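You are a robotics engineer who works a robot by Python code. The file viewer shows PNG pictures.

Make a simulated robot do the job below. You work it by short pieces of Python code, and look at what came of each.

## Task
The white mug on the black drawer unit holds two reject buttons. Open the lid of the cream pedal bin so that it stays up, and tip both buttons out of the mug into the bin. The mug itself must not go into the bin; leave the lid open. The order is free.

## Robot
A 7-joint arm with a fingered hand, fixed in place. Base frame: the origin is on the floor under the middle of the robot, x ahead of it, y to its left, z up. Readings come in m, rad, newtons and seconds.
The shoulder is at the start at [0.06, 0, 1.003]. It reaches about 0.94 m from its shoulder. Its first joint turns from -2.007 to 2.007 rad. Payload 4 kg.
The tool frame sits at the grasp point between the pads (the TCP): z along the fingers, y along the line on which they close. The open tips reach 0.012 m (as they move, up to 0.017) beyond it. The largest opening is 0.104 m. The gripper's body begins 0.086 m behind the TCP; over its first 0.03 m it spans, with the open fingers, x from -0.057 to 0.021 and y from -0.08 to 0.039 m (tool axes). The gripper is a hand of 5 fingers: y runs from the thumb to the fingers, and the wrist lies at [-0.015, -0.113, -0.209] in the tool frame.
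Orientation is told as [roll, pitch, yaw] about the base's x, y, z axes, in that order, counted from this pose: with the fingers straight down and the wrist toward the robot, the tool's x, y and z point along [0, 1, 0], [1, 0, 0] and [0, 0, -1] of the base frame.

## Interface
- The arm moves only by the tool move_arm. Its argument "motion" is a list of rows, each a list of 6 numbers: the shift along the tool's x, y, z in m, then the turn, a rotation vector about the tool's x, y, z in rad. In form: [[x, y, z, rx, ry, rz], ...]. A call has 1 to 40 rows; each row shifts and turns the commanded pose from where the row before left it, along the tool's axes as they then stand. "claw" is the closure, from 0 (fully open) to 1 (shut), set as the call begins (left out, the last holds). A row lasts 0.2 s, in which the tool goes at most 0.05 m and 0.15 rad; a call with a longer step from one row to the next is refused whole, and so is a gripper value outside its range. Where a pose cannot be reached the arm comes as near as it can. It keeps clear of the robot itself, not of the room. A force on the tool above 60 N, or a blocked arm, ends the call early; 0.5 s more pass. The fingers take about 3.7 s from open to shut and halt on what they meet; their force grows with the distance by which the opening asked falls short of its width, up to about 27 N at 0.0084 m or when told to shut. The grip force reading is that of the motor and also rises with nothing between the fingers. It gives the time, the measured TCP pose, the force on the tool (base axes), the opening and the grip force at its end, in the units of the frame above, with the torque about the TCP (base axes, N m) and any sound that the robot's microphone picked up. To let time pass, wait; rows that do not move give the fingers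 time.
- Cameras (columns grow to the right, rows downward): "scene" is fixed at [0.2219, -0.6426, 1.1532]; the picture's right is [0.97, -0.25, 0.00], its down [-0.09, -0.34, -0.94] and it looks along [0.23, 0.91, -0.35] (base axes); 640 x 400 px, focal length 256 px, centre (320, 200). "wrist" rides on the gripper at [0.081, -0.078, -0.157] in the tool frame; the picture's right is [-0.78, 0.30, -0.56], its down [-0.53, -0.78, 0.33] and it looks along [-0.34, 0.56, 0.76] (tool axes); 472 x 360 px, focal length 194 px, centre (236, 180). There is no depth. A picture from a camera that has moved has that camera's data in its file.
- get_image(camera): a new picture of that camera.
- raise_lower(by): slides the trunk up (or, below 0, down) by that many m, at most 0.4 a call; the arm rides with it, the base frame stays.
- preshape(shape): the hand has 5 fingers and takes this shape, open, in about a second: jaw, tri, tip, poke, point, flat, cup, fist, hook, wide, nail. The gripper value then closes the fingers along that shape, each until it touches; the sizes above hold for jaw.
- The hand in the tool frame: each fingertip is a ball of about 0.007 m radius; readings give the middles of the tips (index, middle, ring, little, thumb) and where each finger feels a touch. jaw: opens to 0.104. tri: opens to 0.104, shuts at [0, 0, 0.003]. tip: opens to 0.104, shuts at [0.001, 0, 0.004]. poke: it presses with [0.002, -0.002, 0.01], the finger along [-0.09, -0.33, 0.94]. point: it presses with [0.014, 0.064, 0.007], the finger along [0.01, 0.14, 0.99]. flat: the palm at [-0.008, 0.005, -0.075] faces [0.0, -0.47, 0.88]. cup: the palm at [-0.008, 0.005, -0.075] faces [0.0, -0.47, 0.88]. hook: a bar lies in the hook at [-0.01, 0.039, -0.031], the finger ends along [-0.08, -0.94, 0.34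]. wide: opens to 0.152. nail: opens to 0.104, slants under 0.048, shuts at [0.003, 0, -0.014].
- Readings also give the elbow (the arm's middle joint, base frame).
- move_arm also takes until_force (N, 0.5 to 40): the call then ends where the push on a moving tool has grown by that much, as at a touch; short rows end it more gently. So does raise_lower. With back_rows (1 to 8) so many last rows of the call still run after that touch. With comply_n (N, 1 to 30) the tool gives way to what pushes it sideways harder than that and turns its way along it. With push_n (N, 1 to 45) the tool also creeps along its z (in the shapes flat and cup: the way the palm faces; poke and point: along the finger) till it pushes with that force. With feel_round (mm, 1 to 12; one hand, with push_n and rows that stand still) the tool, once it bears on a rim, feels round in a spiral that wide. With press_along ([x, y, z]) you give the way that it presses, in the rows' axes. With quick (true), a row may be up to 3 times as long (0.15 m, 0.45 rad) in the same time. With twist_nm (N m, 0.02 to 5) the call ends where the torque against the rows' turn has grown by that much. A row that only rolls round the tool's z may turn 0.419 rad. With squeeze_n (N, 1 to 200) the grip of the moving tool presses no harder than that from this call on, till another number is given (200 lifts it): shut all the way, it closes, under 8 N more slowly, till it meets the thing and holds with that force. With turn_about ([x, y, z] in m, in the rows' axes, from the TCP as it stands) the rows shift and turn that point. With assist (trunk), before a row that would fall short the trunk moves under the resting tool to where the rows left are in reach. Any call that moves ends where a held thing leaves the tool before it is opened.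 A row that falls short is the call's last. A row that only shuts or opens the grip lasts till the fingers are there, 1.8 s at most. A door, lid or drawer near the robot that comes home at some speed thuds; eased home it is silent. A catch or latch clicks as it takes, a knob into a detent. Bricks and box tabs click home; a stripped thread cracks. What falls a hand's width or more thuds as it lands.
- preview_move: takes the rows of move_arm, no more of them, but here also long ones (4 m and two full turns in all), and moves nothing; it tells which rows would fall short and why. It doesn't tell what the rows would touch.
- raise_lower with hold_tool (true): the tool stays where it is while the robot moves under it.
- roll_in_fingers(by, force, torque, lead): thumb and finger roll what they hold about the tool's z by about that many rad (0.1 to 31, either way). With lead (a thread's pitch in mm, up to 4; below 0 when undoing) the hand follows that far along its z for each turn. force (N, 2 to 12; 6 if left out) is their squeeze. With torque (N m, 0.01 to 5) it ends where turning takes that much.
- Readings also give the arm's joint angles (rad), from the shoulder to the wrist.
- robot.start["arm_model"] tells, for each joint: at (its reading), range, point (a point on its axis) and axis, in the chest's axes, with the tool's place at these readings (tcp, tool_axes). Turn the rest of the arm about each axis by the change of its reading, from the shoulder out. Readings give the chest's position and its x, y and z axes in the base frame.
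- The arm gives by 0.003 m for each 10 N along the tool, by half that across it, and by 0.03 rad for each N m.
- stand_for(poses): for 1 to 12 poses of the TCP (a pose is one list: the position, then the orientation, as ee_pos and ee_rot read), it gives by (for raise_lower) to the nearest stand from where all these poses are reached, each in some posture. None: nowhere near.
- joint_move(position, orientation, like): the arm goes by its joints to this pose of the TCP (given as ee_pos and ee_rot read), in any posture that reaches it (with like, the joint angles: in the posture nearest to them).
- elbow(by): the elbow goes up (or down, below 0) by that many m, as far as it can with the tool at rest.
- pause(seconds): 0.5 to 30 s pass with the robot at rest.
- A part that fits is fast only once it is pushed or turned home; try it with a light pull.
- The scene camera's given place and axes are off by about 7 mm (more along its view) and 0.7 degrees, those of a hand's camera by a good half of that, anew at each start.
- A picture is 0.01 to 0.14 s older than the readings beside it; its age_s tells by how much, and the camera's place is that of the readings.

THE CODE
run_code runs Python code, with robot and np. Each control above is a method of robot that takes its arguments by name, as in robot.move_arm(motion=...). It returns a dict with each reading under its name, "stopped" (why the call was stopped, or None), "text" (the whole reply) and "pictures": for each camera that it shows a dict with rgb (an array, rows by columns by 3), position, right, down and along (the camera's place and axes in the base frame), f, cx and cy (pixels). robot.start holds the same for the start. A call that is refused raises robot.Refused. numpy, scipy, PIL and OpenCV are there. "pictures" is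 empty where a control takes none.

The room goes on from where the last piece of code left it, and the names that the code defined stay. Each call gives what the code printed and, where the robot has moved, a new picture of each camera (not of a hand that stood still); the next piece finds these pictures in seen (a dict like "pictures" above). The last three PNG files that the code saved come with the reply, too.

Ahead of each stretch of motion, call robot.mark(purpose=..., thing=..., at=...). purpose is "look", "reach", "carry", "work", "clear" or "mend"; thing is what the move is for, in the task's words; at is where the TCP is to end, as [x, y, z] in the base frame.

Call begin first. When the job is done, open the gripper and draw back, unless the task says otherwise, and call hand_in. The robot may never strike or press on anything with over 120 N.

Request:
begin()

```text
The code runs in /workdir/runs/start0.
t: 0.0
ee_pos: [0.5041, 0.233, 1.1555]
ee_rot: [0.001, 0.002, 0.001]
force: [-0.2, -0.4, 0.6]
ft_torque: [0.0, 0.01, 0.01]
width: 0.1036
finger_force: 0.0
shape: jaw
fingertips: [[0.0062, 0.0575, 0.0027], [-0.0107, 0.059, 0.0033], [-0.0279, 0.0592, -0.0007], [-0.0436, 0.0571, -0.0195], [-0.0003, -0.0588, 0.0026]]
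joint angles: [-0.543, 0.126, 0.042, 1.4, -0.389, 1.087, 0.672]
elbow: [0.098, 0.0242, 1.3513]
trunk travel left (down, up): [-0.583, 0.407]
chest position: [0.0012, 0.0017, 1.0015]
chest axes: [[1.0, 0.0004, -0.0009], [-0.0004, 1.0, -0.0012], [0.0009, 0.0012, 1.0]]
at 0 s; pictures: scene, wrist
```

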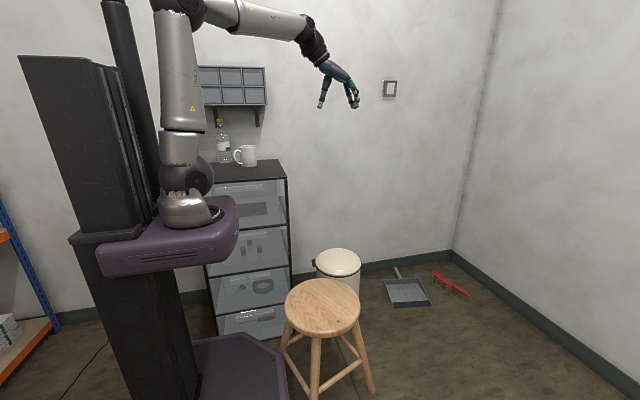

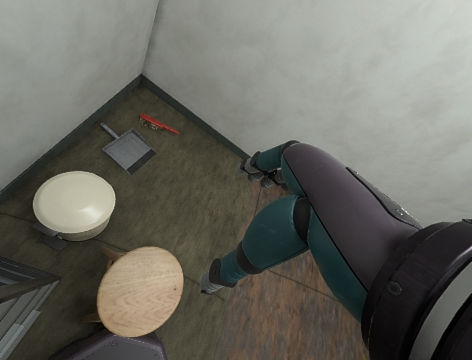

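```python
from PIL import Image
import json
s=robot.start
print(s.keys())
print(s['arm_model'])
for k,p in s['pictures'].items():
    print(k,{a:b for a,b in p.items() if a!='rgb'})
def crop(p,box,sc,name):
    im=Image.fromarray(p['rgb']).crop(box)
    im=im.resize((im.width*sc,im.height*sc),Image.BICUBIC); im.save(name)
P0=s['pictures']
crop(P0['scene'],(190,100,310,200),8,'a.png')
crop(P0['scene'],(270,230,400,340),8,'b.png')
crop(P0['wrist'],(0,150,200,350),5,'c.png')
```

```text
dict_keys(['stopped', 'text', 't', 'ee_pos', 'ee_rot', 'force', 'ft_torque', 'width', 'finger_force', 'shape', 'fingertips', 'joint angles', 'elbow', 'trunk travel left (down, up)', 'chest position', 'chest axes', 'pictures', 'arm_model'])
{'at': [-0.54332, 0.12566, 0.04259, 1.39975, -0.38956, 1.08734, 0.67248], 'range': [[-1.95477, 1.95477], [-0.31416, 2.70526], [-2.56563, 2.56563], [0.03491, 2.6529], [-2.86234, 2.86234], [-2.00713, 2.00713], [-3.00197, 3.00197]], 'point': [[0.0592, -0.0011, -0.0998], [0.0591, -0.0012, 0.0002], [0.0703, 0.0055, 0.1044], [0.0963, 0.021, 0.3475], [0.1896, 0.0828, 0.3527], [0.3877, 0.2142, 0.3639], [0.4299, 0.2143, 0.3081]], 'axis': [[0.0009, 0.0012, -1.0], [-0.517, 0.856, 0.0006], [0.1063, 0.0636, 0.9923], [-0.5527, 0.8334, 0.0058], [0.8326, 0.5519, 0.047], [-0.4976, 0.7826, -0.374], [0.6024, 0.0016, -0.7982]], 'slides': [False, False, False, False, False, False, False], 'tcp': [0.5013, 0.2296, 0.1548], 'tool_axes': [[-0.0006, 1.0, 0.0015], [1.0, 0.0006, 0.0007], [0.0007, 0.0015, -1.0]]}
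scene {'position': array([ 0.2219, -0.6426,  1.1532]), 'right': array([ 0.9685, -0.249 ,  0.    ]), 'down': array([-0.0874, -0.3401, -0.9363]), 'along': array([ 0.2332,  0.9068, -0.3511]), 'f': 256.2, 'cx': 320.0, 'cy': 200.0, 'age_s': 0.046}
wrist {'position': array([0.4244, 0.3139, 1.3139]), 'right': array([ 0.2977, -0.776 ,  0.556 ]), 'down': array([-0.7761, -0.5359, -0.3325]), 'along': array([ 0.556 , -0.3325, -0.7617]), 'f': 193.6, 'cx': 236.0, 'cy': 180.0, 'age_s': 0.035}
at 0 s; pictures: a.png, b.png, c.png
```

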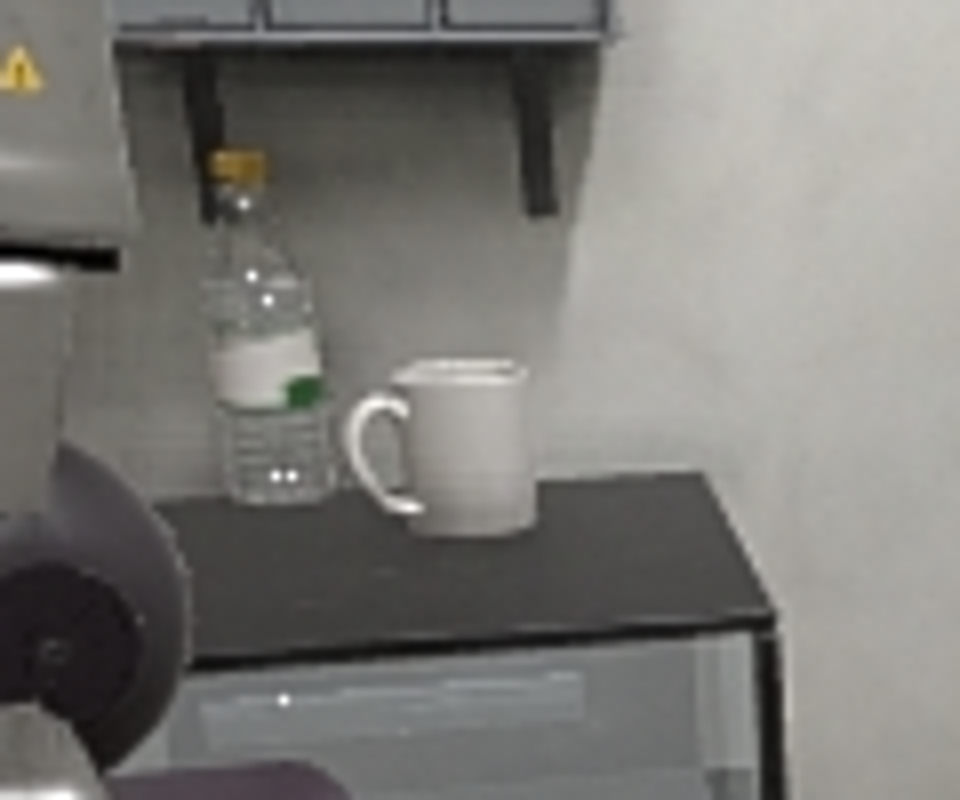

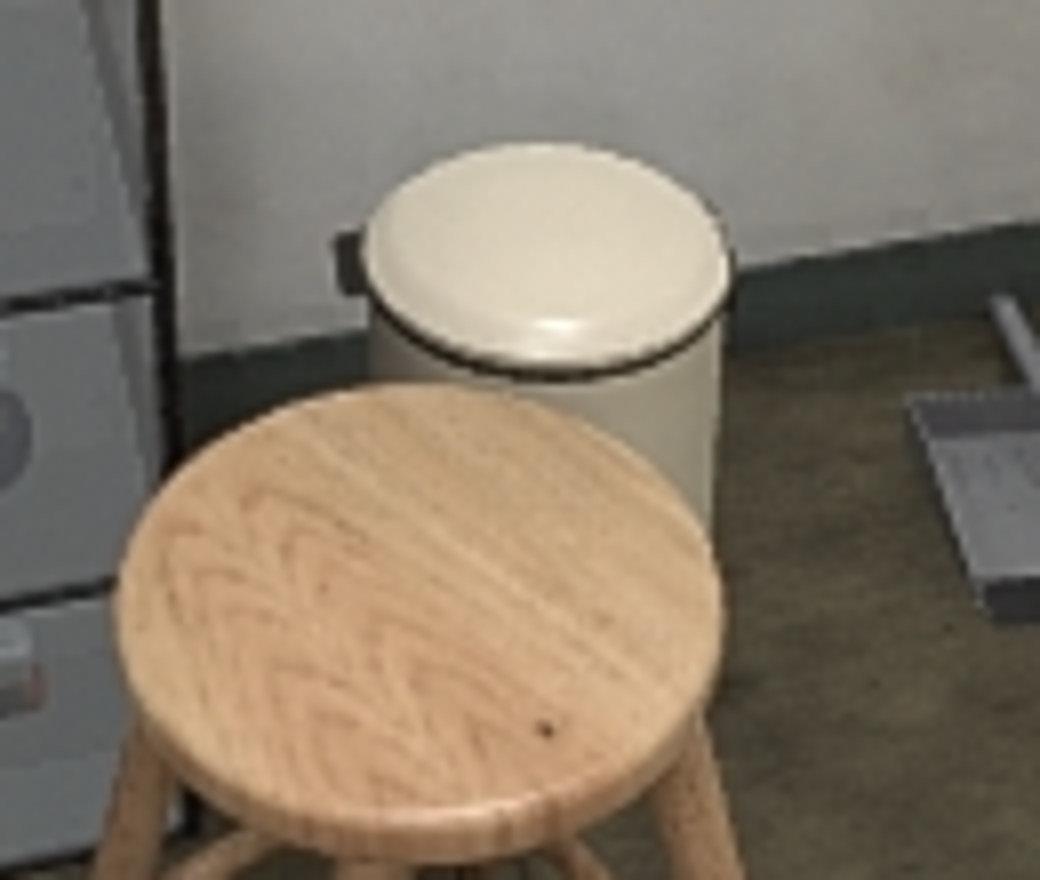

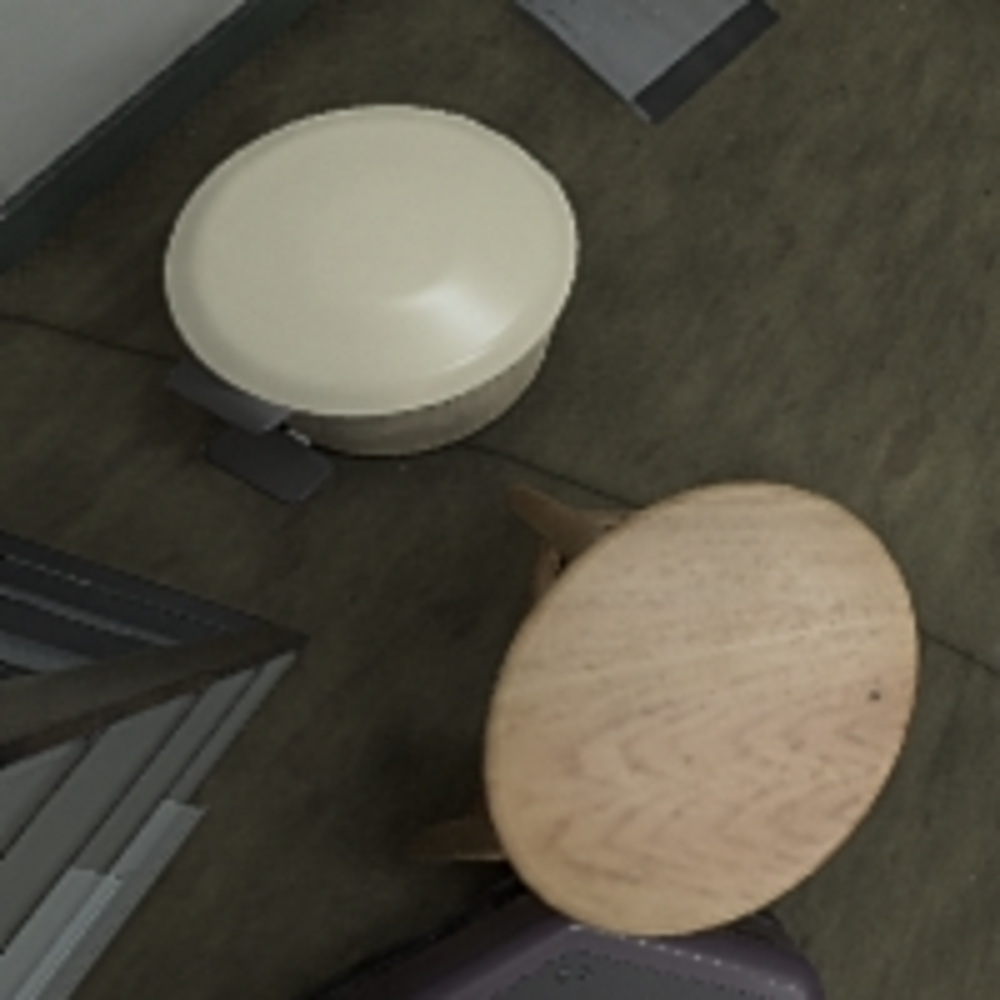

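```python
from scipy.spatial.transform import Rotation as Rot
from scipy.optimize import least_squares
def ray(p,u,v):
    d=np.array(p['along'])+np.array(p['right'])*(u-p['cx'])/p['f']+np.array(p['down'])*(v-p['cy'])/p['f']
    return np.array(p['position']),d/np.linalg.norm(d)
def onz(p,u,v,z):
    o,d=ray(p,u,v); return o+d*(z-o[2])/d[2]
def proj(p,X):
    d=np.asarray(X)-p['position']; z=d@p['along']
    return np.stack([p['cx']+p['f']*(d@p['right'])/z,p['cy']+p['f']*(d@p['down'])/z],-1)
def tri(*obs):
    A=np.zeros((3,3));b=np.zeros(3)
    for p,u,v in obs:
        o,d=ray(p,u,v);M=np.eye(3)-np.outer(d,d);A+=M;b+=M@o
    X=np.linalg.solve(A,b)
    return X,[np.round(proj(p,X)-[u,v],1) for p,u,v in obs]
np.set_printoptions(precision=4,suppress=True)
S=P0['scene'];W=P0['wrist']
print('knot',tri((S,270+546/8,230+729/8),(W,875/5,150+694/5)))
print('lidc',tri((S,270+548/8,230+255/8),(W,372/5,150+258/5)))
print('tab',tri((S,270+335/8,230+235/8),(W,166/5,150+383/5)),tri((S,270+342/8,230+295/8),(W,262/5,150+433/5)))
def fitcircle(obs,x0):
    def res(x):
        r=[]
        for p,pts in obs:
            for u,v in pts:
                X=onz(p,u,v,x[2]); r.append(np.hypot(X[0]-x[0],X[1]-x[1])-x[3])
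        return r
    o=least_squares(res,x0);return o.x,np.round(o.fun,4)
ls=[(270+a/8,230+b/8) for a,b in [(361,250),(540,142),(729,255),(560,368),(430,165),(660,175),(680,330),(420,328)]]
lw=[(a/5,150+b/5) for a,b in [(165,270),(390,103),(578,245),(350,415),(240,150),(520,150),(510,365),(220,372)]]
print(fitcircle([(S,ls),(W,lw)],[.6,.6,.4,.1]))
ls=[(270+a/8,230+b/8) for a,b in [(117,610),(420,383),(722,600),(440,825)]]
lw=[(a/5,150+b/5) for a,b in [(487,770),(750,482),(918,660),(650,935),(580,555)]]
print(fitcircle([(S,ls),(W,lw)],[.5,.3,.4,.1]))
print('drawer foot',onz(W,305/5,150+640/5,0),onz(S,294,334,0))
print('wall',onz(W,0,204,0),onz(W,141,84,0),onz(S,450,261,0),onz(S,362,273,0))
print('pedal',onz(W,270/5,150+465/5,0.03))
crop(P0['scene'],(130,0,470,400),3,'a.png')
```

```text
knot (array([0.45  , 0.0105, 0.4422]), [array([-1.6,  0.1]), array([ 1. , -1.3])])
lidc (array([0.6102, 0.5099, 0.3294]), [array([-2.5,  0.2]), array([ 3.4, -2.4])])
tab (array([0.4726, 0.5512, 0.3434]), [array([-1.7, -0. ]), array([ 2.9, -2.1])]) (array([0.4645, 0.4856, 0.3402]), [array([-1.4,  0. ]), array([ 2.1, -1.6])])
(array([0.6101, 0.5007, 0.3456, 0.1277]), array([-0.0096,  0.0071,  0.0062,  0.0078, -0.0045,  0.0044,  0.0036,
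       -0.0052,  0.0042, -0.0035, -0.0054,  0.004 , -0.0006, -0.0121,
       -0.0007,  0.0043]))
(array([0.4195, 0.1192, 0.4393, 0.146 ]), array([-0.009 , -0.0011,  0.006 , -0.0007,  0.0046, -0.0045, -0.0026,
        0.0067,  0.0005]))
drawer foot [0.3272 0.4035 0.    ] [0.3442 0.3918 0.    ]
wall [0.5104 0.7993 0.    ] [1.6251 0.7883 0.    ] [1.6359 0.7626 0.    ] [0.907  0.7928 0.    ]
pedal [0.4461 0.5191 0.03  ]
at 0 s; pictures: a.png
```

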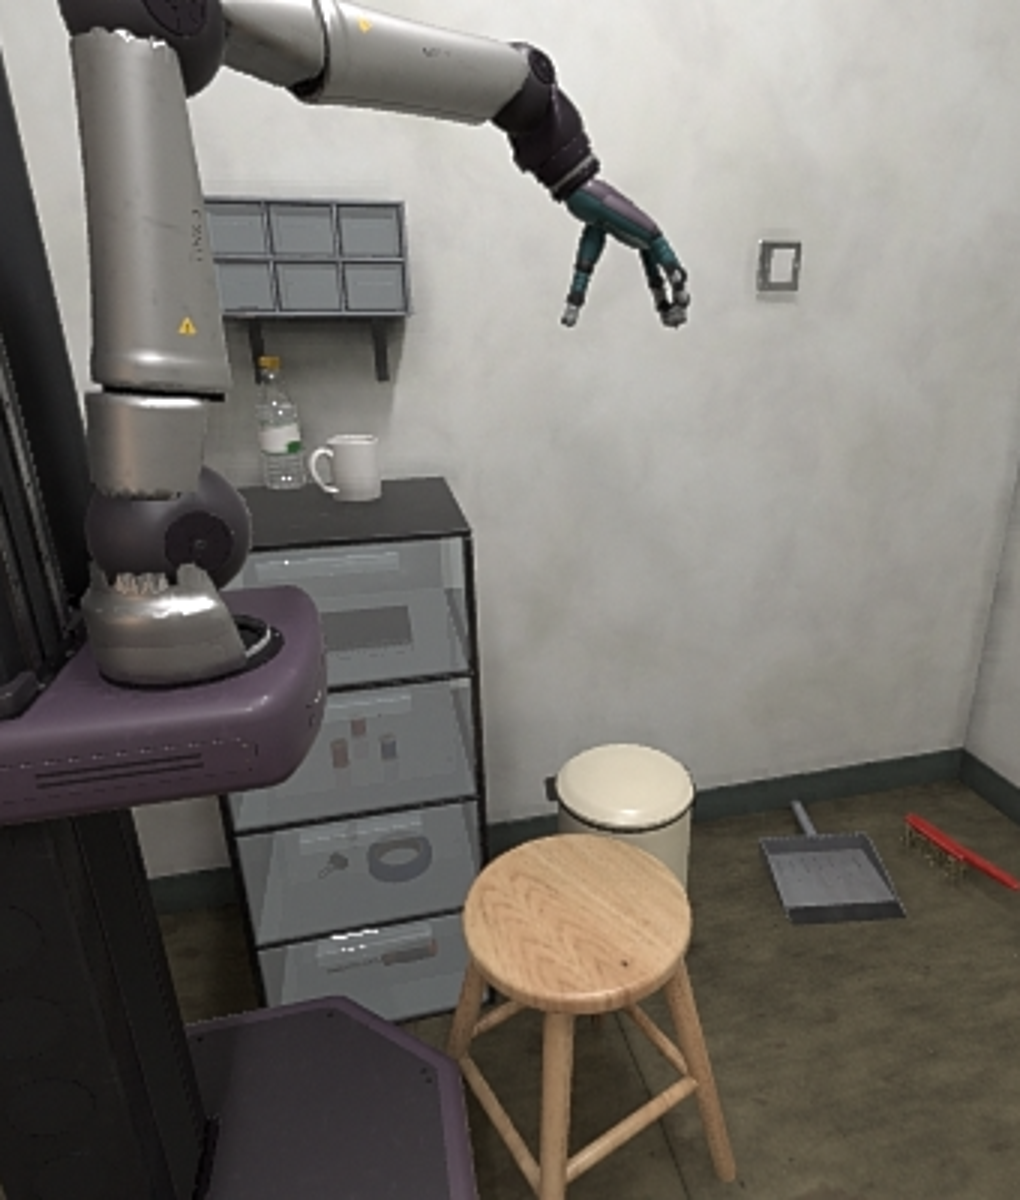

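```python
def ony(p,u,v,y):
    o,d=ray(p,u,v); return o+d*(y-o[1])/d[1]
def onx(p,u,v,x):
    o,d=ray(p,u,v); return o+d*(x-o[0])/d[0]
c=ony(S,190+775/8,100+612/8,0.40);print('top front corner',c)
zt=c[2]
print('back corner',onz(S,190+703/8,100+473/8,zt))
print('mug front foot',onz(S,190+473/8,100+535/8,zt),'L',onz(S,190+410/8,100+525/8,zt),'R',onz(S,190+537/8,100+520/8,zt))
m=onz(S,190+473/8,100+535/8,zt)
print('mug rim front',ony(S,190+462/8,100+383/8,m[1]))
print('bottle',onz(S,190+280/8,100+505/8,zt))
print('shelf',ony(S,266,105,0.68),ony(S,264,67,0.68),ony(S,258,127,0.8))
R0=np.array([[0,1,0],[1,0,0],[0,0,-1.]]).T
def Rof(rpy): return Rot.from_euler('xyz',rpy).as_matrix()@R0
def rpyof(R): return Rot.from_matrix(R@R0.T).as_euler('xyz')
R=Rof(s['ee_rot'])
for t in s['fingertips']: print(proj(S,np.array(s['ee_pos'])+R@t),proj(W,np.array(s['ee_pos'])+R@t))
from PIL import ImageDraw
def overlay(p,box,sc,name,pts=(),lines=()):
    im=Image.fromarray(p['rgb']).crop(box); im=im.resize((im.width*sc,im.height*sc),Image.BICUBIC)
    d=ImageDraw.Draw(im)
    f=lambda X:tuple((proj(p,X)-box[:2])*sc)
    for X in pts:
        u,v=f(X); d.ellipse([u-3,v-3,u+3,v+3],outline='red')
    for L in lines: d.line([f(X) for X in L],fill='red')
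    im.save(name)
tips=[np.array(s['ee_pos'])+R@t for t in s['fingertips']]
overlay(S,(290,20,380,120),9,'a.png',tips)
overlay(W,(180,130,330,310),5,'b.png',tips)
print([m for m in dir(robot) if not m.startswith('_')])
```

```text
top front corner [0.3466 0.4    0.8682]
back corner [0.3461 0.7731 0.8682]
mug front foot [0.1929 0.6207 0.8682] L [0.1552 0.6581 0.8682] R [0.2314 0.6527 0.8682]
mug rim front [0.1952 0.6207 0.9593]
bottle [0.0726 0.7382 0.8682]
shelf [0.2968 0.68   1.1484] [0.2996 0.68   1.3101] [0.2541 0.8    1.0389]
[351.8856 104.0755] [243.8943 168.8707]
[354.1122 104.2745] [254.7449 175.9866]
[356.1555 102.9959] [267.4722 182.4326]
[357.6884  96.7487] [288.0082 185.8074]
[319.5222 103.9742] [211.7664 277.0787]
['Refused', 'start']
at 0 s; pictures: a.png, b.png
```

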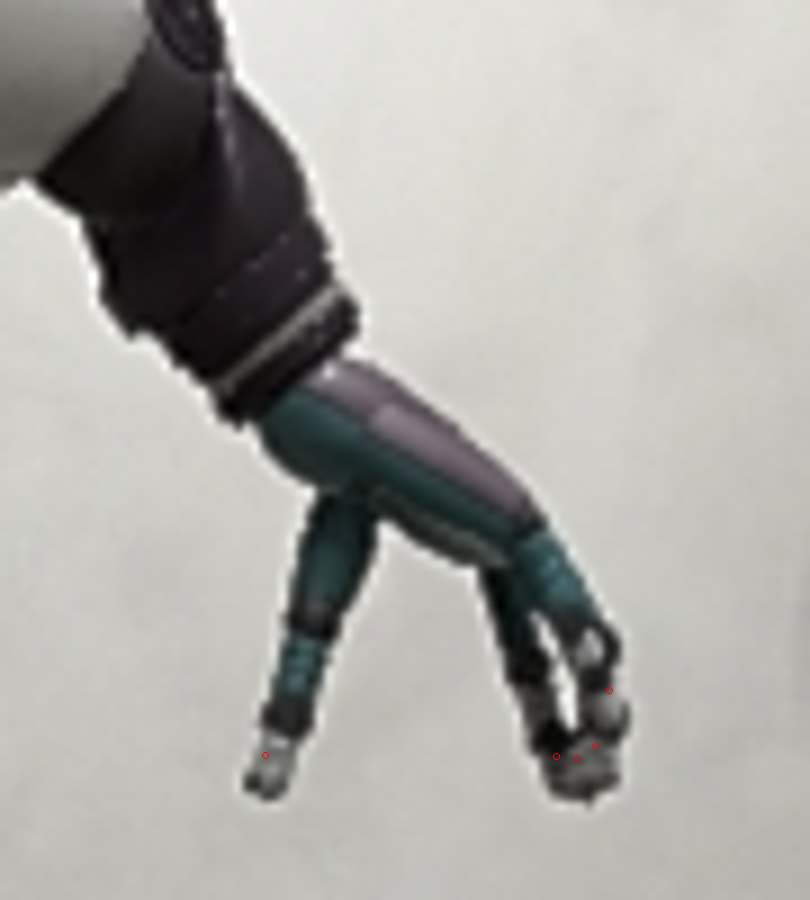

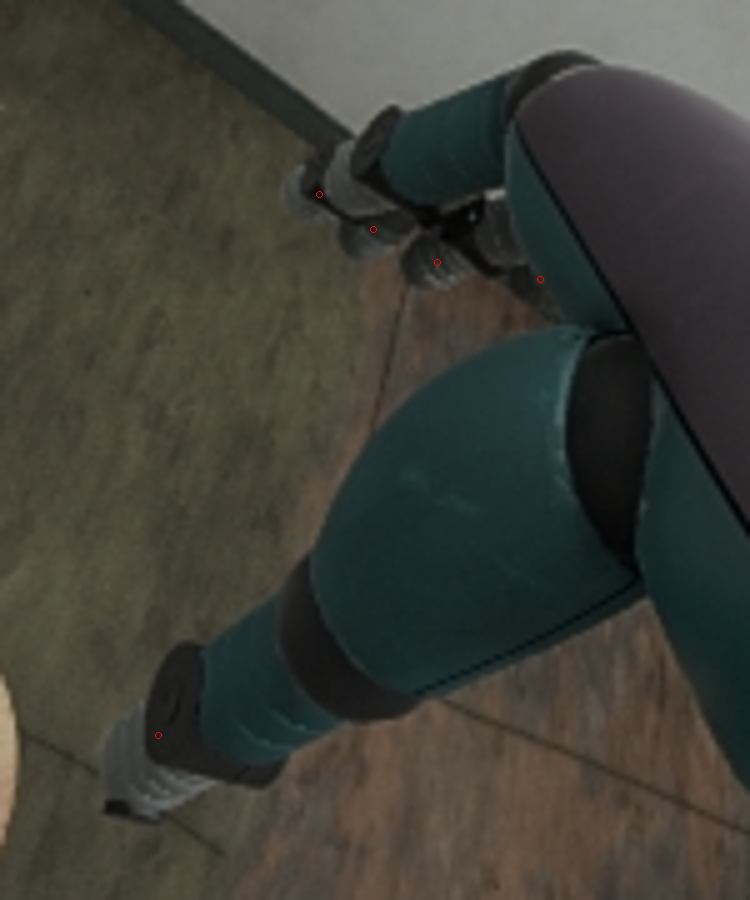

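```python
from scipy.spatial.transform import Slerp
AM=s['arm_model']; q_at=np.array(AM['at']); PT=np.array(AM['point']); AX=np.array(AM['axis']); AX/=np.linalg.norm(AX,axis=1)[:,None]
RG=np.array(AM['range'])
def fk(q,cz):
    R=np.eye(3);t=np.array([0.0012,0.0017,cz]);pts=[];axs=[]
    for i in range(7):
        pts.append(R@PT[i]+t);axs.append(R@AX[i])
        Ri=Rot.from_rotvec(AX[i]*(q[i]-q_at[i])).as_matrix()
        t=t+R@(PT[i]-Ri@PT[i]);R=R@Ri
    return R@np.array(AM['tcp'])+t,R@np.array(AM['tool_axes']).T,np.array(pts),np.array(axs)
def ik(q,cz,p,R,n=30):
    q=np.array(q,float)
    for _ in range(n):
        pp,RR,pts,axs=fk(q,cz)
        e=np.r_[p-pp,0.3*Rot.from_matrix(R@RR.T).as_rotvec()]
        if np.linalg.norm(e)<1e-4:break
        J=np.vstack([np.cross(axs,pp-pts).T,0.3*axs.T])
        dq=J.T@np.linalg.solve(J@J.T+1e-4*np.eye(6),e)
        q=np.clip(q+dq*min(1,0.3/np.abs(dq).max()),RG[:,0],RG[:,1])
    return q,np.linalg.norm(e)
def dbox(X,lo,hi): return np.linalg.norm(np.maximum(np.maximum(np.array(lo)-X,X-np.array(hi)),0),axis=-1)
def dcyl(X,c,r,z1): return np.hypot(np.maximum(np.hypot(X[...,0]-c[0],X[...,1]-c[1])-r,0),np.maximum(X[...,2]-z1,0))
def clear(q,cz):
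    p,R,pts,axs=fk(q,cz)
    X=np.vstack([np.linspace(pts[1],pts[3],8),np.linspace(pts[3],pts[5],10),np.linspace(pts[5],pts[5]+axs[6]*0.11,4),p+R@[0.081,-0.078,-0.157]])
    r=np.r_[[0.06]*8,np.linspace(.06,.045,10),[0.045]*4,0.025]
    return dict(drawer=round((dbox(X,[-.1,.385,0],[.345,.8,.865])-r).min(),3),stool=round((dcyl(X,[.42,.12],.15,.45)-r).min(),3),bin=round((dcyl(X,[.61,.5],.128,.35)-r).min(),3),shelf=round((dbox(X,[-.1,.66,1.13],[.305,.8,1.32])-r).min(),3))
D=np.deg2rad
def palmup(az,pitch,roll=0):
    z=np.array([np.cos(D(az))*np.cos(D(pitch)),np.sin(D(az))*np.cos(D(pitch)),-np.sin(D(pitch))])
    x=np.array([np.sin(D(az)),-np.cos(D(az)),0]);y=np.cross(z,x)
    return np.c_[x,y,z]@Rot.from_rotvec([0,0,D(roll)]).as_matrix()
def interp(p0,Ra,p1,Rb,dl=0.04,da=0.13,ease=False,nmin=1):
    ang=Rot.from_matrix(Rb@Ra.T).magnitude()
    n=max(nmin,int(np.ceil(max(np.linalg.norm(p1-p0)/dl,ang/da))))
    sl=Slerp([0,1],Rot.from_matrix([Ra,Rb]))
    return [(p0+(p1-p0)*t,sl(t).as_matrix()) for t in np.arange(1,n+1)/n]
def rows(p,R,path):
    out=[]
    for p1,R1 in path:
        out.append([float(a) for a in np.r_[R.T@(p1-p),Rot.from_matrix(R.T@R1).as_rotvec()]]);p,R=p1,R1
    return out
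def sim(q,cz,path,every=2):
    for i,(p,R) in enumerate(path):
        q,e=ik(q,cz,p,R)
        if i%every==0 or i==len(path)-1: print(i,np.round(p,3),np.round(q,2),round(e,4),'el',np.round(fk(q,cz)[2][3],2),{k:float(v) for k,v in clear(q,cz).items()})
    return q
IDX=np.array([0.006,0.058,0.003])
cz=0.80
p0=np.array(s['ee_pos'])-[0,0,0.2];Ra=Rof(s['ee_rot'])
Rb=palmup(90,20)
p1=np.array([0.48,0.44,0.45])-Rb@IDX
p2=np.array([0.475,0.51,0.315])-Rb@IDX
path=interp(p0,Ra,p1,Rb)+interp(p1,Rb,p2,Rb)
q=sim(s['joint angles'],cz,path)
H=np.array([0.74,0.485,0.335]);fr=np.array([np.cos(D(173)),np.sin(D(173)),0])
arc=[]
for th in range(0,106,7):
    tip=H+0.262*(fr*np.cos(D(th))+np.array([0,0,1])*np.sin(D(th)))
    Rr=palmup(90-45*th/100,20-15*th/100);arc.append((tip-Rr@IDX,Rr))
q=sim(q,cz,arc)
print(robot.stand_for(poses=[list(map(float,np.r_[p,rpyof(R)])) for p,R in [path[-1],arc[7],arc[-2]]])['text'])
```

```text
0 [0.502 0.248 0.926] [-0.55  0.17  0.04  1.41 -0.36  1.09  0.8 ] 0.0 el [0.11 0.03 1.14] {'drawer': 0.223, 'stool': 0.358, 'bin': 0.677, 'shelf': 0.339}
2 [0.498 0.278 0.866] [-0.57  0.26  0.04  1.45 -0.28  1.05  1.03] 0.0 el [0.14 0.05 1.14] {'drawer': 0.177, 'stool': 0.358, 'bin': 0.615, 'shelf': 0.345}
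4 [0.494 0.308 0.806] [-0.57  0.36  0.04  1.49 -0.18  0.98  1.22] 0.0 el [0.16 0.07 1.13] {'drawer': 0.141, 'stool': 0.358, 'bin': 0.551, 'shelf': 0.367}
6 [0.49  0.338 0.746] [-0.57  0.46  0.05  1.53 -0.05  0.88  1.37] 0.0 el [0.19 0.08 1.11] {'drawer': 0.121, 'stool': 0.358, 'bin': 0.485, 'shelf': 0.401}
8 [0.486 0.367 0.686] [-0.55  0.59  0.08  1.55  0.09  0.76  1.49] 0.0 el [0.22 0.1  1.09] {'drawer': 0.111, 'stool': 0.307, 'bin': 0.417, 'shelf': 0.423}
10 [0.482 0.397 0.626] [-0.51  0.73  0.13  1.56  0.25  0.62  1.57] 0.0 el [0.26 0.11 1.06] {'drawer': 0.1, 'stool': 0.242, 'bin': 0.348, 'shelf': 0.444}
12 [0.478 0.427 0.566] [-0.46  0.89  0.23  1.55  0.41  0.48  1.6 ] 0.0 el [0.3  0.12 1.02] {'drawer': 0.087, 'stool': 0.179, 'bin': 0.279, 'shelf': 0.467}
14 [0.474 0.457 0.506] [-0.39  1.09  0.37  1.5   0.55  0.32  1.58] 0.0 el [0.35 0.12 0.96] {'drawer': 0.072, 'stool': 0.124, 'bin': 0.209, 'shelf': 0.499}
16 [0.472 0.492 0.438] [-0.46  1.29  0.37  1.34  0.55  0.28  1.58] 0.0 el [0.36 0.15 0.9 ] {'drawer': 0.066, 'stool': 0.102, 'bin': 0.139, 'shelf': 0.501}
18 [0.469 0.527 0.371] [-0.55  1.49  0.34  1.11  0.55  0.28  1.59] 0.0 el [0.36 0.18 0.83] {'drawer': 0.056, 'stool': 0.094, 'bin': 0.07, 'shelf': 0.505}
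0 [0.474 0.534 0.391] [-0.58  1.45  0.32  1.11  0.55  0.31  1.63] 0.0 el [0.35 0.19 0.84] {'drawer': 0.055, 'stool': 0.111, 'bin': 0.086, 'shelf': 0.493}
2 [0.483 0.532 0.454] [-0.55  1.29  0.34  1.27  0.61  0.24  1.7 ] 0.0 el [0.35 0.18 0.9 ] {'drawer': 0.052, 'stool': 0.14, 'bin': 0.146, 'shelf': 0.475}
4 [0.507 0.527 0.515] [-0.55  1.15  0.31  1.33  0.66  0.22  1.78] 0.0 el [0.33 0.17 0.94] {'drawer': 0.057, 'stool': 0.172, 'bin': 0.2, 'shelf': 0.458}
6 [0.545 0.521 0.567] [-0.56  1.06  0.25  1.33  0.7   0.25  1.89] 0.0 el [0.32 0.16 0.97] {'drawer': 0.069, 'stool': 0.208, 'bin': 0.247, 'shelf': 0.443}
8 [0.593 0.513 0.61 ] [-0.59  1.02  0.15  1.25  0.72  0.3   2.01] 0.0 el [0.31 0.17 0.98] {'drawer': 0.081, 'stool': 0.242, 'bin': 0.285, 'shelf': 0.432}
10 [0.649 0.505 0.639] [-0.61  1.04  0.04  1.12  0.72  0.36  2.14] 0.0 el [0.31 0.17 0.98] {'drawer': 0.092, 'stool': 0.271, 'bin': 0.311, 'shelf': 0.429}
12 [0.711 0.496 0.653] [-0.63  1.13 -0.07  0.91  0.72  0.42  2.29] 0.0 el [0.32 0.19 0.95] {'drawer': 0.101, 'stool': 0.294, 'bin': 0.321, 'shelf': 0.434}
14 [0.774 0.486 0.652] [-0.62  1.29 -0.21  0.62  0.7   0.49  2.49] 0.0 el [0.33 0.2  0.9 ] {'drawer': 0.105, 'stool': 0.311, 'bin': 0.316, 'shelf': 0.452}
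15 [0.804 0.482 0.646] [-0.6   1.42 -0.3   0.39  0.68  0.55  2.64] 0.0 el [0.35 0.2  0.85] {'drawer': 0.11, 'stool': 0.308, 'bin': 0.307, 'shelf': 0.474}
by: None
at 0 s; pictures: scene, wrist
```

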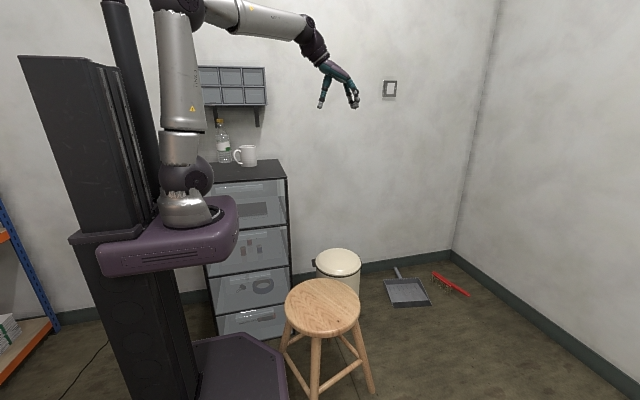

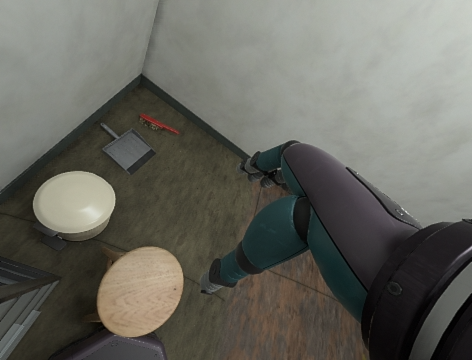

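```python
def sf(ps): return robot.stand_for(poses=[list(map(float,np.r_[p,rpyof(R)])) for p,R in ps])['text']
for nm,ps in [('tab',[path[-1]]),('49',[arc[7]]),('70',[arc[10]]),('84',[arc[12]]),('91',[arc[13]]),('98',[arc[14]]),('tab-84',[path[-1],arc[7],arc[12]])]:
    print(nm,sf(ps))
r=robot.preview_move(motion=rows(np.array(s['ee_pos']),Ra,[(p+[0,0,.2],R) for p,R in path+arc]))
print(r['text'])
```

```text
tab by: -0.3
49 by: -0.2
70 by: -0.2
84 by: -0.2
91 by: -0.2
98 by: None
tab-84 by: -0.3
every row is in reach
fingertips at the last pose, as now bent (base frame): [[0.806, 0.475, 0.79], [0.796, 0.488, 0.789], [0.781, 0.497, 0.789], [0.757, 0.496, 0.793], [0.808, 0.484, 0.907]]
at 0 s; pictures: scene, wrist
```

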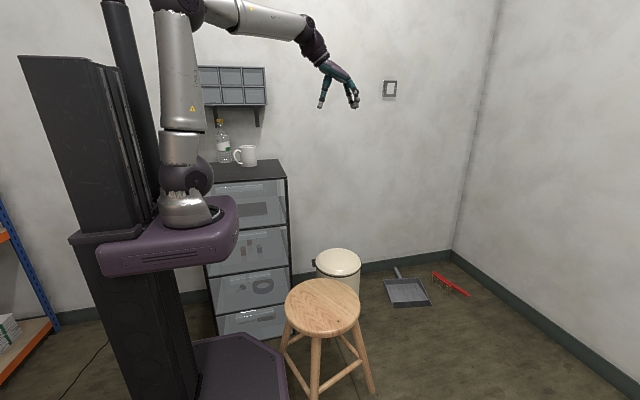

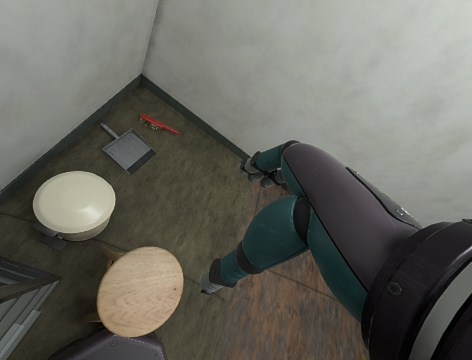

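```python
def side(az,pitch,roll=0): return palmup(az,pitch,-90+roll)
print(side(135,20))
cz=0.80
q=sim(s['joint angles'],cz,path+arc[:-1],100)
pa,Ra2=arc[-2]
Rg=side(130,20); pg=np.array([0.19,0.66,0.92]); ppre=pg-Rg[:,2]*0.13
pm=np.array([0.58,0.47,0.95]);Rm=side(90,15,30)
pth=interp(pa,Ra2,pm,Rm)+interp(pm,Rm,ppre,Rg)+interp(ppre,Rg,pg,Rg)
qg=sim(q,cz,pth)
print('pour')
pl=pg+[0,0,.04];Rc=side(100,20);pc=np.array([0.5,0.55,0.95]);Rd=side(75,20);pd=np.array([0.62,0.49,0.48])
pth=interp(pg,Rg,pl,Rg)+interp(pl,Rg,pc,Rc)+interp(pc,Rc,pd,Rd)
for a in range(10,151,10): pth.append((pd,side(75,20,-a)))
q=sim(qg,cz,pth)
```

```text
[[-0.2418  0.7071 -0.6645]
 [ 0.2418  0.7071  0.6645]
 [ 0.9397 -0.     -0.342 ]]
0 [0.502 0.248 0.926] [-0.55  0.17  0.04  1.41 -0.36  1.09  0.8 ] 0.0 el [0.11 0.03 1.14] {'drawer': 0.223, 'stool': 0.358, 'bin': 0.677, 'shelf': 0.339}
33 [0.774 0.486 0.652] [-0.62  1.29 -0.21  0.62  0.7   0.49  2.49] 0.0 el [0.33 0.2  0.9 ] {'drawer': 0.105, 'stool': 0.311, 'bin': 0.316, 'shelf': 0.452}
0 [0.756 0.485 0.68 ] [-0.62  1.18 -0.15  0.78  0.7   0.42  2.31] 0.0001 el [0.32 0.19 0.93] {'drawer': 0.108, 'stool': 0.319, 'bin': 0.339, 'shelf': 0.439}
2 [0.721 0.482 0.734] [-0.59  0.99 -0.03  1.    0.66  0.32  2.01] 0.0 el [0.3  0.16 0.99] {'drawer': 0.122, 'stool': 0.341, 'bin': 0.386, 'shelf': 0.428}
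4 [0.686 0.479 0.788] [-0.54  0.84  0.07  1.15  0.6   0.27  1.77] 0.0 el [0.28 0.13 1.03] {'drawer': 0.137, 'stool': 0.358, 'bin': 0.435, 'shelf': 0.42}
6 [0.65  0.476 0.842] [-0.49  0.7   0.16  1.25  0.52  0.27  1.57] 0.0 el [0.26 0.11 1.07] {'drawer': 0.152, 'stool': 0.358, 'bin': 0.487, 'shelf': 0.409}
8 [0.615 0.473 0.896] [-0.43  0.58  0.24  1.3   0.45  0.32  1.39] 0.0 el [0.23 0.08 1.09] {'drawer': 0.169, 'stool': 0.358, 'bin': 0.541, 'shelf': 0.387}
10 [0.58 0.47 0.95] [-0.38  0.48  0.32  1.3   0.39  0.4   1.21] 0.0 el [0.21 0.06 1.11] {'drawer': 0.182, 'stool': 0.358, 'bin': 0.598, 'shelf': 0.359}
12 [0.511 0.491 0.953] [-0.2   0.44  0.63  1.46  0.53  0.3   0.88] 0.0 el [0.2  0.03 1.12] {'drawer': 0.138, 'stool': 0.358, 'bin': 0.595, 'shelf': 0.323}
14 [0.442 0.513 0.956] [-0.02  0.46  0.94  1.56  0.61  0.23  0.59] 0.0 el [0.21 0.   1.11] {'drawer': 0.103, 'stool': 0.358, 'bin': 0.597, 'shelf': 0.288}
16 [0.372 0.534 0.96 ] [0.06 0.52 1.18 1.63 0.6  0.19 0.39] 0.0 el [ 0.23 -0.01  1.1 ] {'drawer': 0.082, 'stool': 0.358, 'bin': 0.603, 'shelf': 0.252}
18 [0.303 0.556 0.963] [0.04 0.58 1.3  1.65 0.54 0.18 0.26] 0.0 el [ 0.25 -0.01  1.09] {'drawer': 0.08, 'stool': 0.358, 'bin': 0.614, 'shelf': 0.224}
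20 [0.249 0.59  0.953] [-0.11  0.61  1.28  1.64  0.5   0.13  0.23] 0.0 el [0.26 0.02 1.09] {'drawer': 0.071, 'stool': 0.358, 'bin': 0.615, 'shelf': 0.192}
22 [0.21  0.637 0.931] [-0.35  0.64  1.14  1.59  0.5   0.01  0.25] 0.0 el [0.26 0.07 1.08] {'drawer': 0.049, 'stool': 0.358, 'bin': 0.606, 'shelf': 0.154}
23 [0.19 0.66 0.92] [-0.47  0.66  1.06  1.56  0.51 -0.03  0.26] 0.0 el [0.25 0.1  1.08] {'drawer': 0.037, 'stool': 0.358, 'bin': 0.604, 'shelf': 0.138}
pour
0 [0.19 0.66 0.94] [-0.5   0.6   1.01  1.53  0.54  0.02  0.29] 0.0 el [0.23 0.09 1.09] {'drawer': 0.057, 'stool': 0.358, 'bin': 0.622, 'shelf': 0.129}
2 [0.224 0.648 0.959] [-0.46  0.54  0.97  1.51  0.57  0.07  0.31] 0.0 el [0.22 0.08 1.1 ] {'drawer': 0.076, 'stool': 0.358, 'bin': 0.63, 'shelf': 0.135}
4 [0.293 0.623 0.957] [-0.34  0.54  0.99  1.53  0.58  0.05  0.31] 0.0 el [0.23 0.06 1.1 ] {'drawer': 0.074, 'stool': 0.358, 'bin': 0.611, 'shelf': 0.16}
6 [0.362 0.599 0.954] [-0.26  0.54  0.96  1.52  0.58  0.04  0.31] 0.0 el [0.24 0.05 1.1 ] {'drawer': 0.074, 'stool': 0.358, 'bin': 0.598, 'shelf': 0.185}
8 [0.431 0.574 0.952] [-0.22  0.56  0.89  1.48  0.59  0.04  0.32] 0.0 el [0.24 0.04 1.1 ] {'drawer': 0.092, 'stool': 0.358, 'bin': 0.588, 'shelf': 0.218}
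10 [0.5  0.55 0.95] [-0.22  0.58  0.78  1.41  0.59  0.05  0.34] 0.0 el [0.25 0.04 1.09] {'drawer': 0.12, 'stool': 0.358, 'bin': 0.583, 'shelf': 0.258}
12 [0.518 0.541 0.878] [-0.11  0.75  0.96  1.51  0.51 -0.17  0.25] 0.0 el [0.3  0.03 1.06] {'drawer': 0.076, 'stool': 0.358, 'bin': 0.511, 'shelf': 0.288}
14 [0.537 0.532 0.805] [-0.06  0.95  1.03  1.56  0.37 -0.36  0.24] 0.0 el [0.34 0.02 1.01] {'drawer': 0.06, 'stool': 0.358, 'bin': 0.438, 'shelf': 0.33}
16 [0.555 0.522 0.733] [-0.05  1.13  1.04  1.57  0.22 -0.51  0.26] 0.0 el [0.38 0.02 0.95] {'drawer': 0.065, 'stool': 0.295, 'bin': 0.366, 'shelf': 0.381}
18 [0.574 0.513 0.661] [-0.06  1.31  1.02  1.52  0.07 -0.62  0.29] 0.0 el [0.4  0.02 0.89] {'drawer': 0.07, 'stool': 0.226, 'bin': 0.293, 'shelf': 0.438}
20 [0.592 0.504 0.588] [-0.08  1.48  0.99  1.44 -0.06 -0.69  0.33] 0.0 el [0.41 0.03 0.83] {'drawer': 0.075, 'stool': 0.158, 'bin': 0.221, 'shelf': 0.499}
22 [0.611 0.495 0.516] [-0.11  1.65  0.96  1.3  -0.18 -0.74  0.39] 0.0 el [0.41 0.04 0.77] {'drawer': 0.081, 'stool': 0.091, 'bin': 0.149, 'shelf': 0.563}
24 [0.62 0.49 0.48] [-0.14  1.76  0.92  1.18 -0.41 -0.79  0.44] 0.0 el [0.4  0.05 0.74] {'drawer': 0.089, 'stool': 0.041, 'bin': 0.105, 'shelf': 0.603}
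26 [0.62 0.49 0.48] [-0.17  1.79  0.83  1.08 -0.73 -0.88  0.48] 0.0 el [0.4  0.06 0.73] {'drawer': 0.11, 'stool': 0.008, 'bin': 0.092, 'shelf': 0.629}
28 [0.62 0.49 0.48] [-0.21  1.81  0.71  0.94 -0.98 -1.    0.5 ] 0.0 el [0.39 0.07 0.72] {'drawer': 0.103, 'stool': -0.01, 'bin': 0.084, 'shelf': 0.661}
30 [0.62 0.49 0.48] [-0.27  1.84  0.6   0.76 -1.17 -1.11  0.5 ] 0.0 el [0.39 0.09 0.71] {'drawer': 0.111, 'stool': -0.018, 'bin': 0.079, 'shelf': 0.654}
32 [0.62 0.49 0.48] [-0.32  1.89  0.48  0.53 -1.33 -1.22  0.48] 0.0 el [0.38 0.11 0.69] {'drawer': 0.132, 'stool': -0.01, 'bin': 0.08, 'shelf': 0.651}
34 [0.62 0.49 0.48] [-0.39  2.    0.37  0.19 -1.46 -1.32  0.49] 0.0 el [0.36 0.12 0.66] {'drawer': 0.164, 'stool': 0.006, 'bin': 0.085, 'shelf': 0.658}
36 [0.62 0.49 0.48] [-0.43  2.12  0.26  0.03 -1.57 -1.4   0.49] 0.1113 el [0.33 0.13 0.62] {'drawer': 0.148, 'stool': -0.032, 'bin': 0.043, 'shelf': 0.671}
38 [0.62 0.49 0.48] [-0.42  2.09  0.16  0.03 -1.68 -1.47  0.32] 0.1772 el [0.34 0.12 0.63] {'drawer': 0.18, 'stool': -0.009, 'bin': 0.053, 'shelf': 0.668}
at 0 s; pictures: none, as the robot has not moved
```

```python
robot.mark(purpose="reach",thing="lid of the cream pedal bin",at=[0.47,0.527,0.371])
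r=robot.raise_lower(by=-0.22)
print(r['text'])
last=r
```

```text
t: 3.4
ee_pos: [0.5032, 0.2309, 0.9362]
ee_rot: [-0.001, 0.002, 0.0]
force: [0.2, -0.1, 0.5]
ft_torque: [0.02, -0.02, 0.0]
width: 0.1036
finger_force: 0.0
shape: jaw
fingertips: [[0.0062, 0.0575, 0.0027], [-0.0107, 0.059, 0.0033], [-0.0279, 0.0592, -0.0007], [-0.0436, 0.0571, -0.0195], [-0.0003, -0.0588, 0.0026]]
joint angles: [-0.543, 0.127, 0.042, 1.398, -0.389, 1.087, 0.672]
elbow: [0.0963, 0.0236, 1.1322]
trunk travel left (down, up): [-0.363, 0.627]
chest position: [0.0015, 0.0007, 0.7836]
chest axes: [[1.0, 0.0, -0.0009], [0.0, 1.0, -0.0012], [0.0009, 0.0012, 1.0]]
at 3 s; pictures: scene, wrist
```

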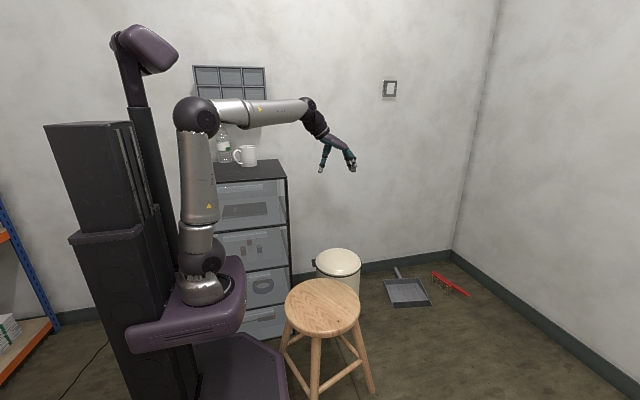

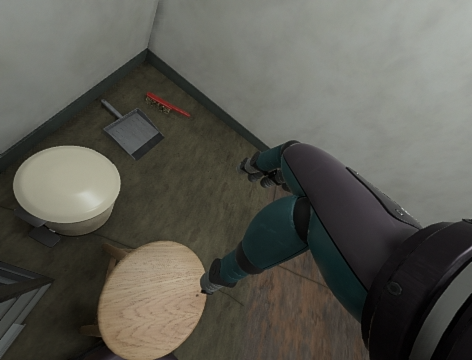

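```python
views=[('start',P0),('low',dict(seen))]
cmd=[np.array(last['ee_pos']),Rof(last['ee_rot'])]
def go(path,show=True,**kw):
    global last,cmd
    m=rows(cmd[0],cmd[1],path)
    r=robot.move_arm(motion=m,**kw); last=r
    pm,Rm=np.array(r['ee_pos']),Rof(r['ee_rot'])
    if show: print(r['text'])
    print('err',pm-path[-1][0],Rot.from_matrix(Rm@path[-1][1].T).as_rotvec(),'stopped',r['stopped'],{k:float(v) for k,v in clear(r['joint angles'],r['chest position'][2]).items()})
    cmd=[pm,Rm] if r['stopped'] else [path[-1][0],path[-1][1]]
    return r
Rb=palmup(90,20)
p1=np.array([0.485,0.41,0.50])-Rb@IDX
path=interp(cmd[0],cmd[1],p1,Rb)
print(robot.preview_move(motion=rows(*cmd,path))['text'])
r=go(path)
```

```text
every row is in reach
fingertips at the last pose, as now bent (base frame): [[0.485, 0.411, 0.501], [0.468, 0.411, 0.499], [0.451, 0.408, 0.501], [0.436, 0.391, 0.509], [0.478, 0.45, 0.611]]
t: 7.7
ee_pos: [0.4798, 0.4284, 0.5575]
ee_rot: [-0.002, 1.218, -1.574]
force: [-1.1, 0.6, -0.4]
ft_torque: [0.01, -0.01, -0.01]
width: 0.1036
finger_force: 0.1
shape: jaw
fingertips: [[0.0062, 0.0575, 0.0027], [-0.0107, 0.059, 0.0033], [-0.0279, 0.0592, -0.0007], [-0.0436, 0.0571, -0.0195], [-0.0003, -0.0588, 0.0026]]
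joint angles: [-0.375, 0.89, 0.298, 1.599, 0.628, 0.447, 1.562]
elbow: [0.3116, 0.0975, 1.0054]
joints allow a turn about the tool's z of: [2.269, -6.283]
trunk travel left (down, up): [-0.363, 0.627]
chest position: [0.002, 0.001, 0.7836]
chest axes: [[1.0, 0.0, -0.0016], [0.0, 1.0, -0.0016], [0.0016, 0.0016, 1.0]]
err [0.0008 0.0014 0.002 ] [-0.0037  0.0007 -0.0013] stopped None {'drawer': 0.087, 'stool': 0.162, 'bin': 0.266, 'shelf': 0.494}
at 8 s; pictures: scene, wrist
```

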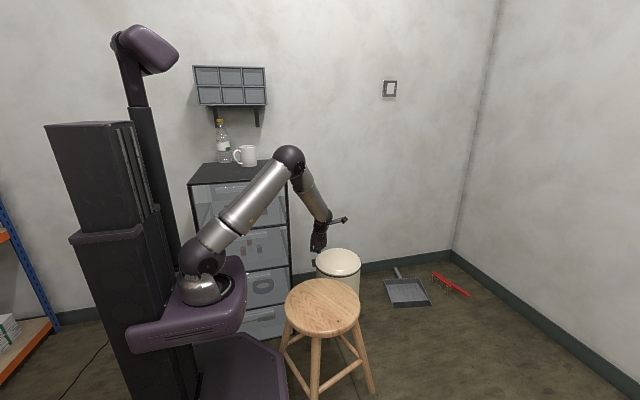

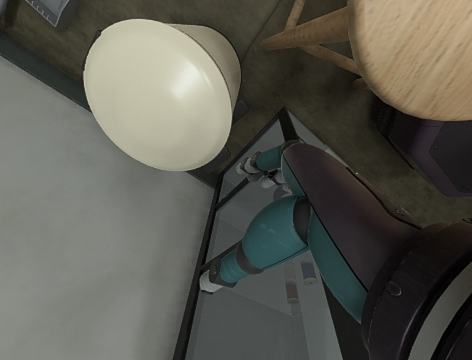

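```python
views.append(('pre',dict(seen)))
def cropg(p,box,sc,name,g=0.6):
    a=(255*(p['rgb']/255.)**g).astype(np.uint8)
    im=Image.fromarray(a).crop(box); im=im.resize((im.width*sc,im.height*sc),Image.BICUBIC); im.save(name)
W1=views[1][1]['wrist'];W2=views[2][1]['wrist']
cropg(W2,(70,0,270,200),5,'a.png')
cropg(W2,(180,120,260,200),12,'b.png')
cropg(W1,(0,180,80,260),12,'c.png')
```

```text
at 8 s; pictures: a.png, b.png, c.png
```

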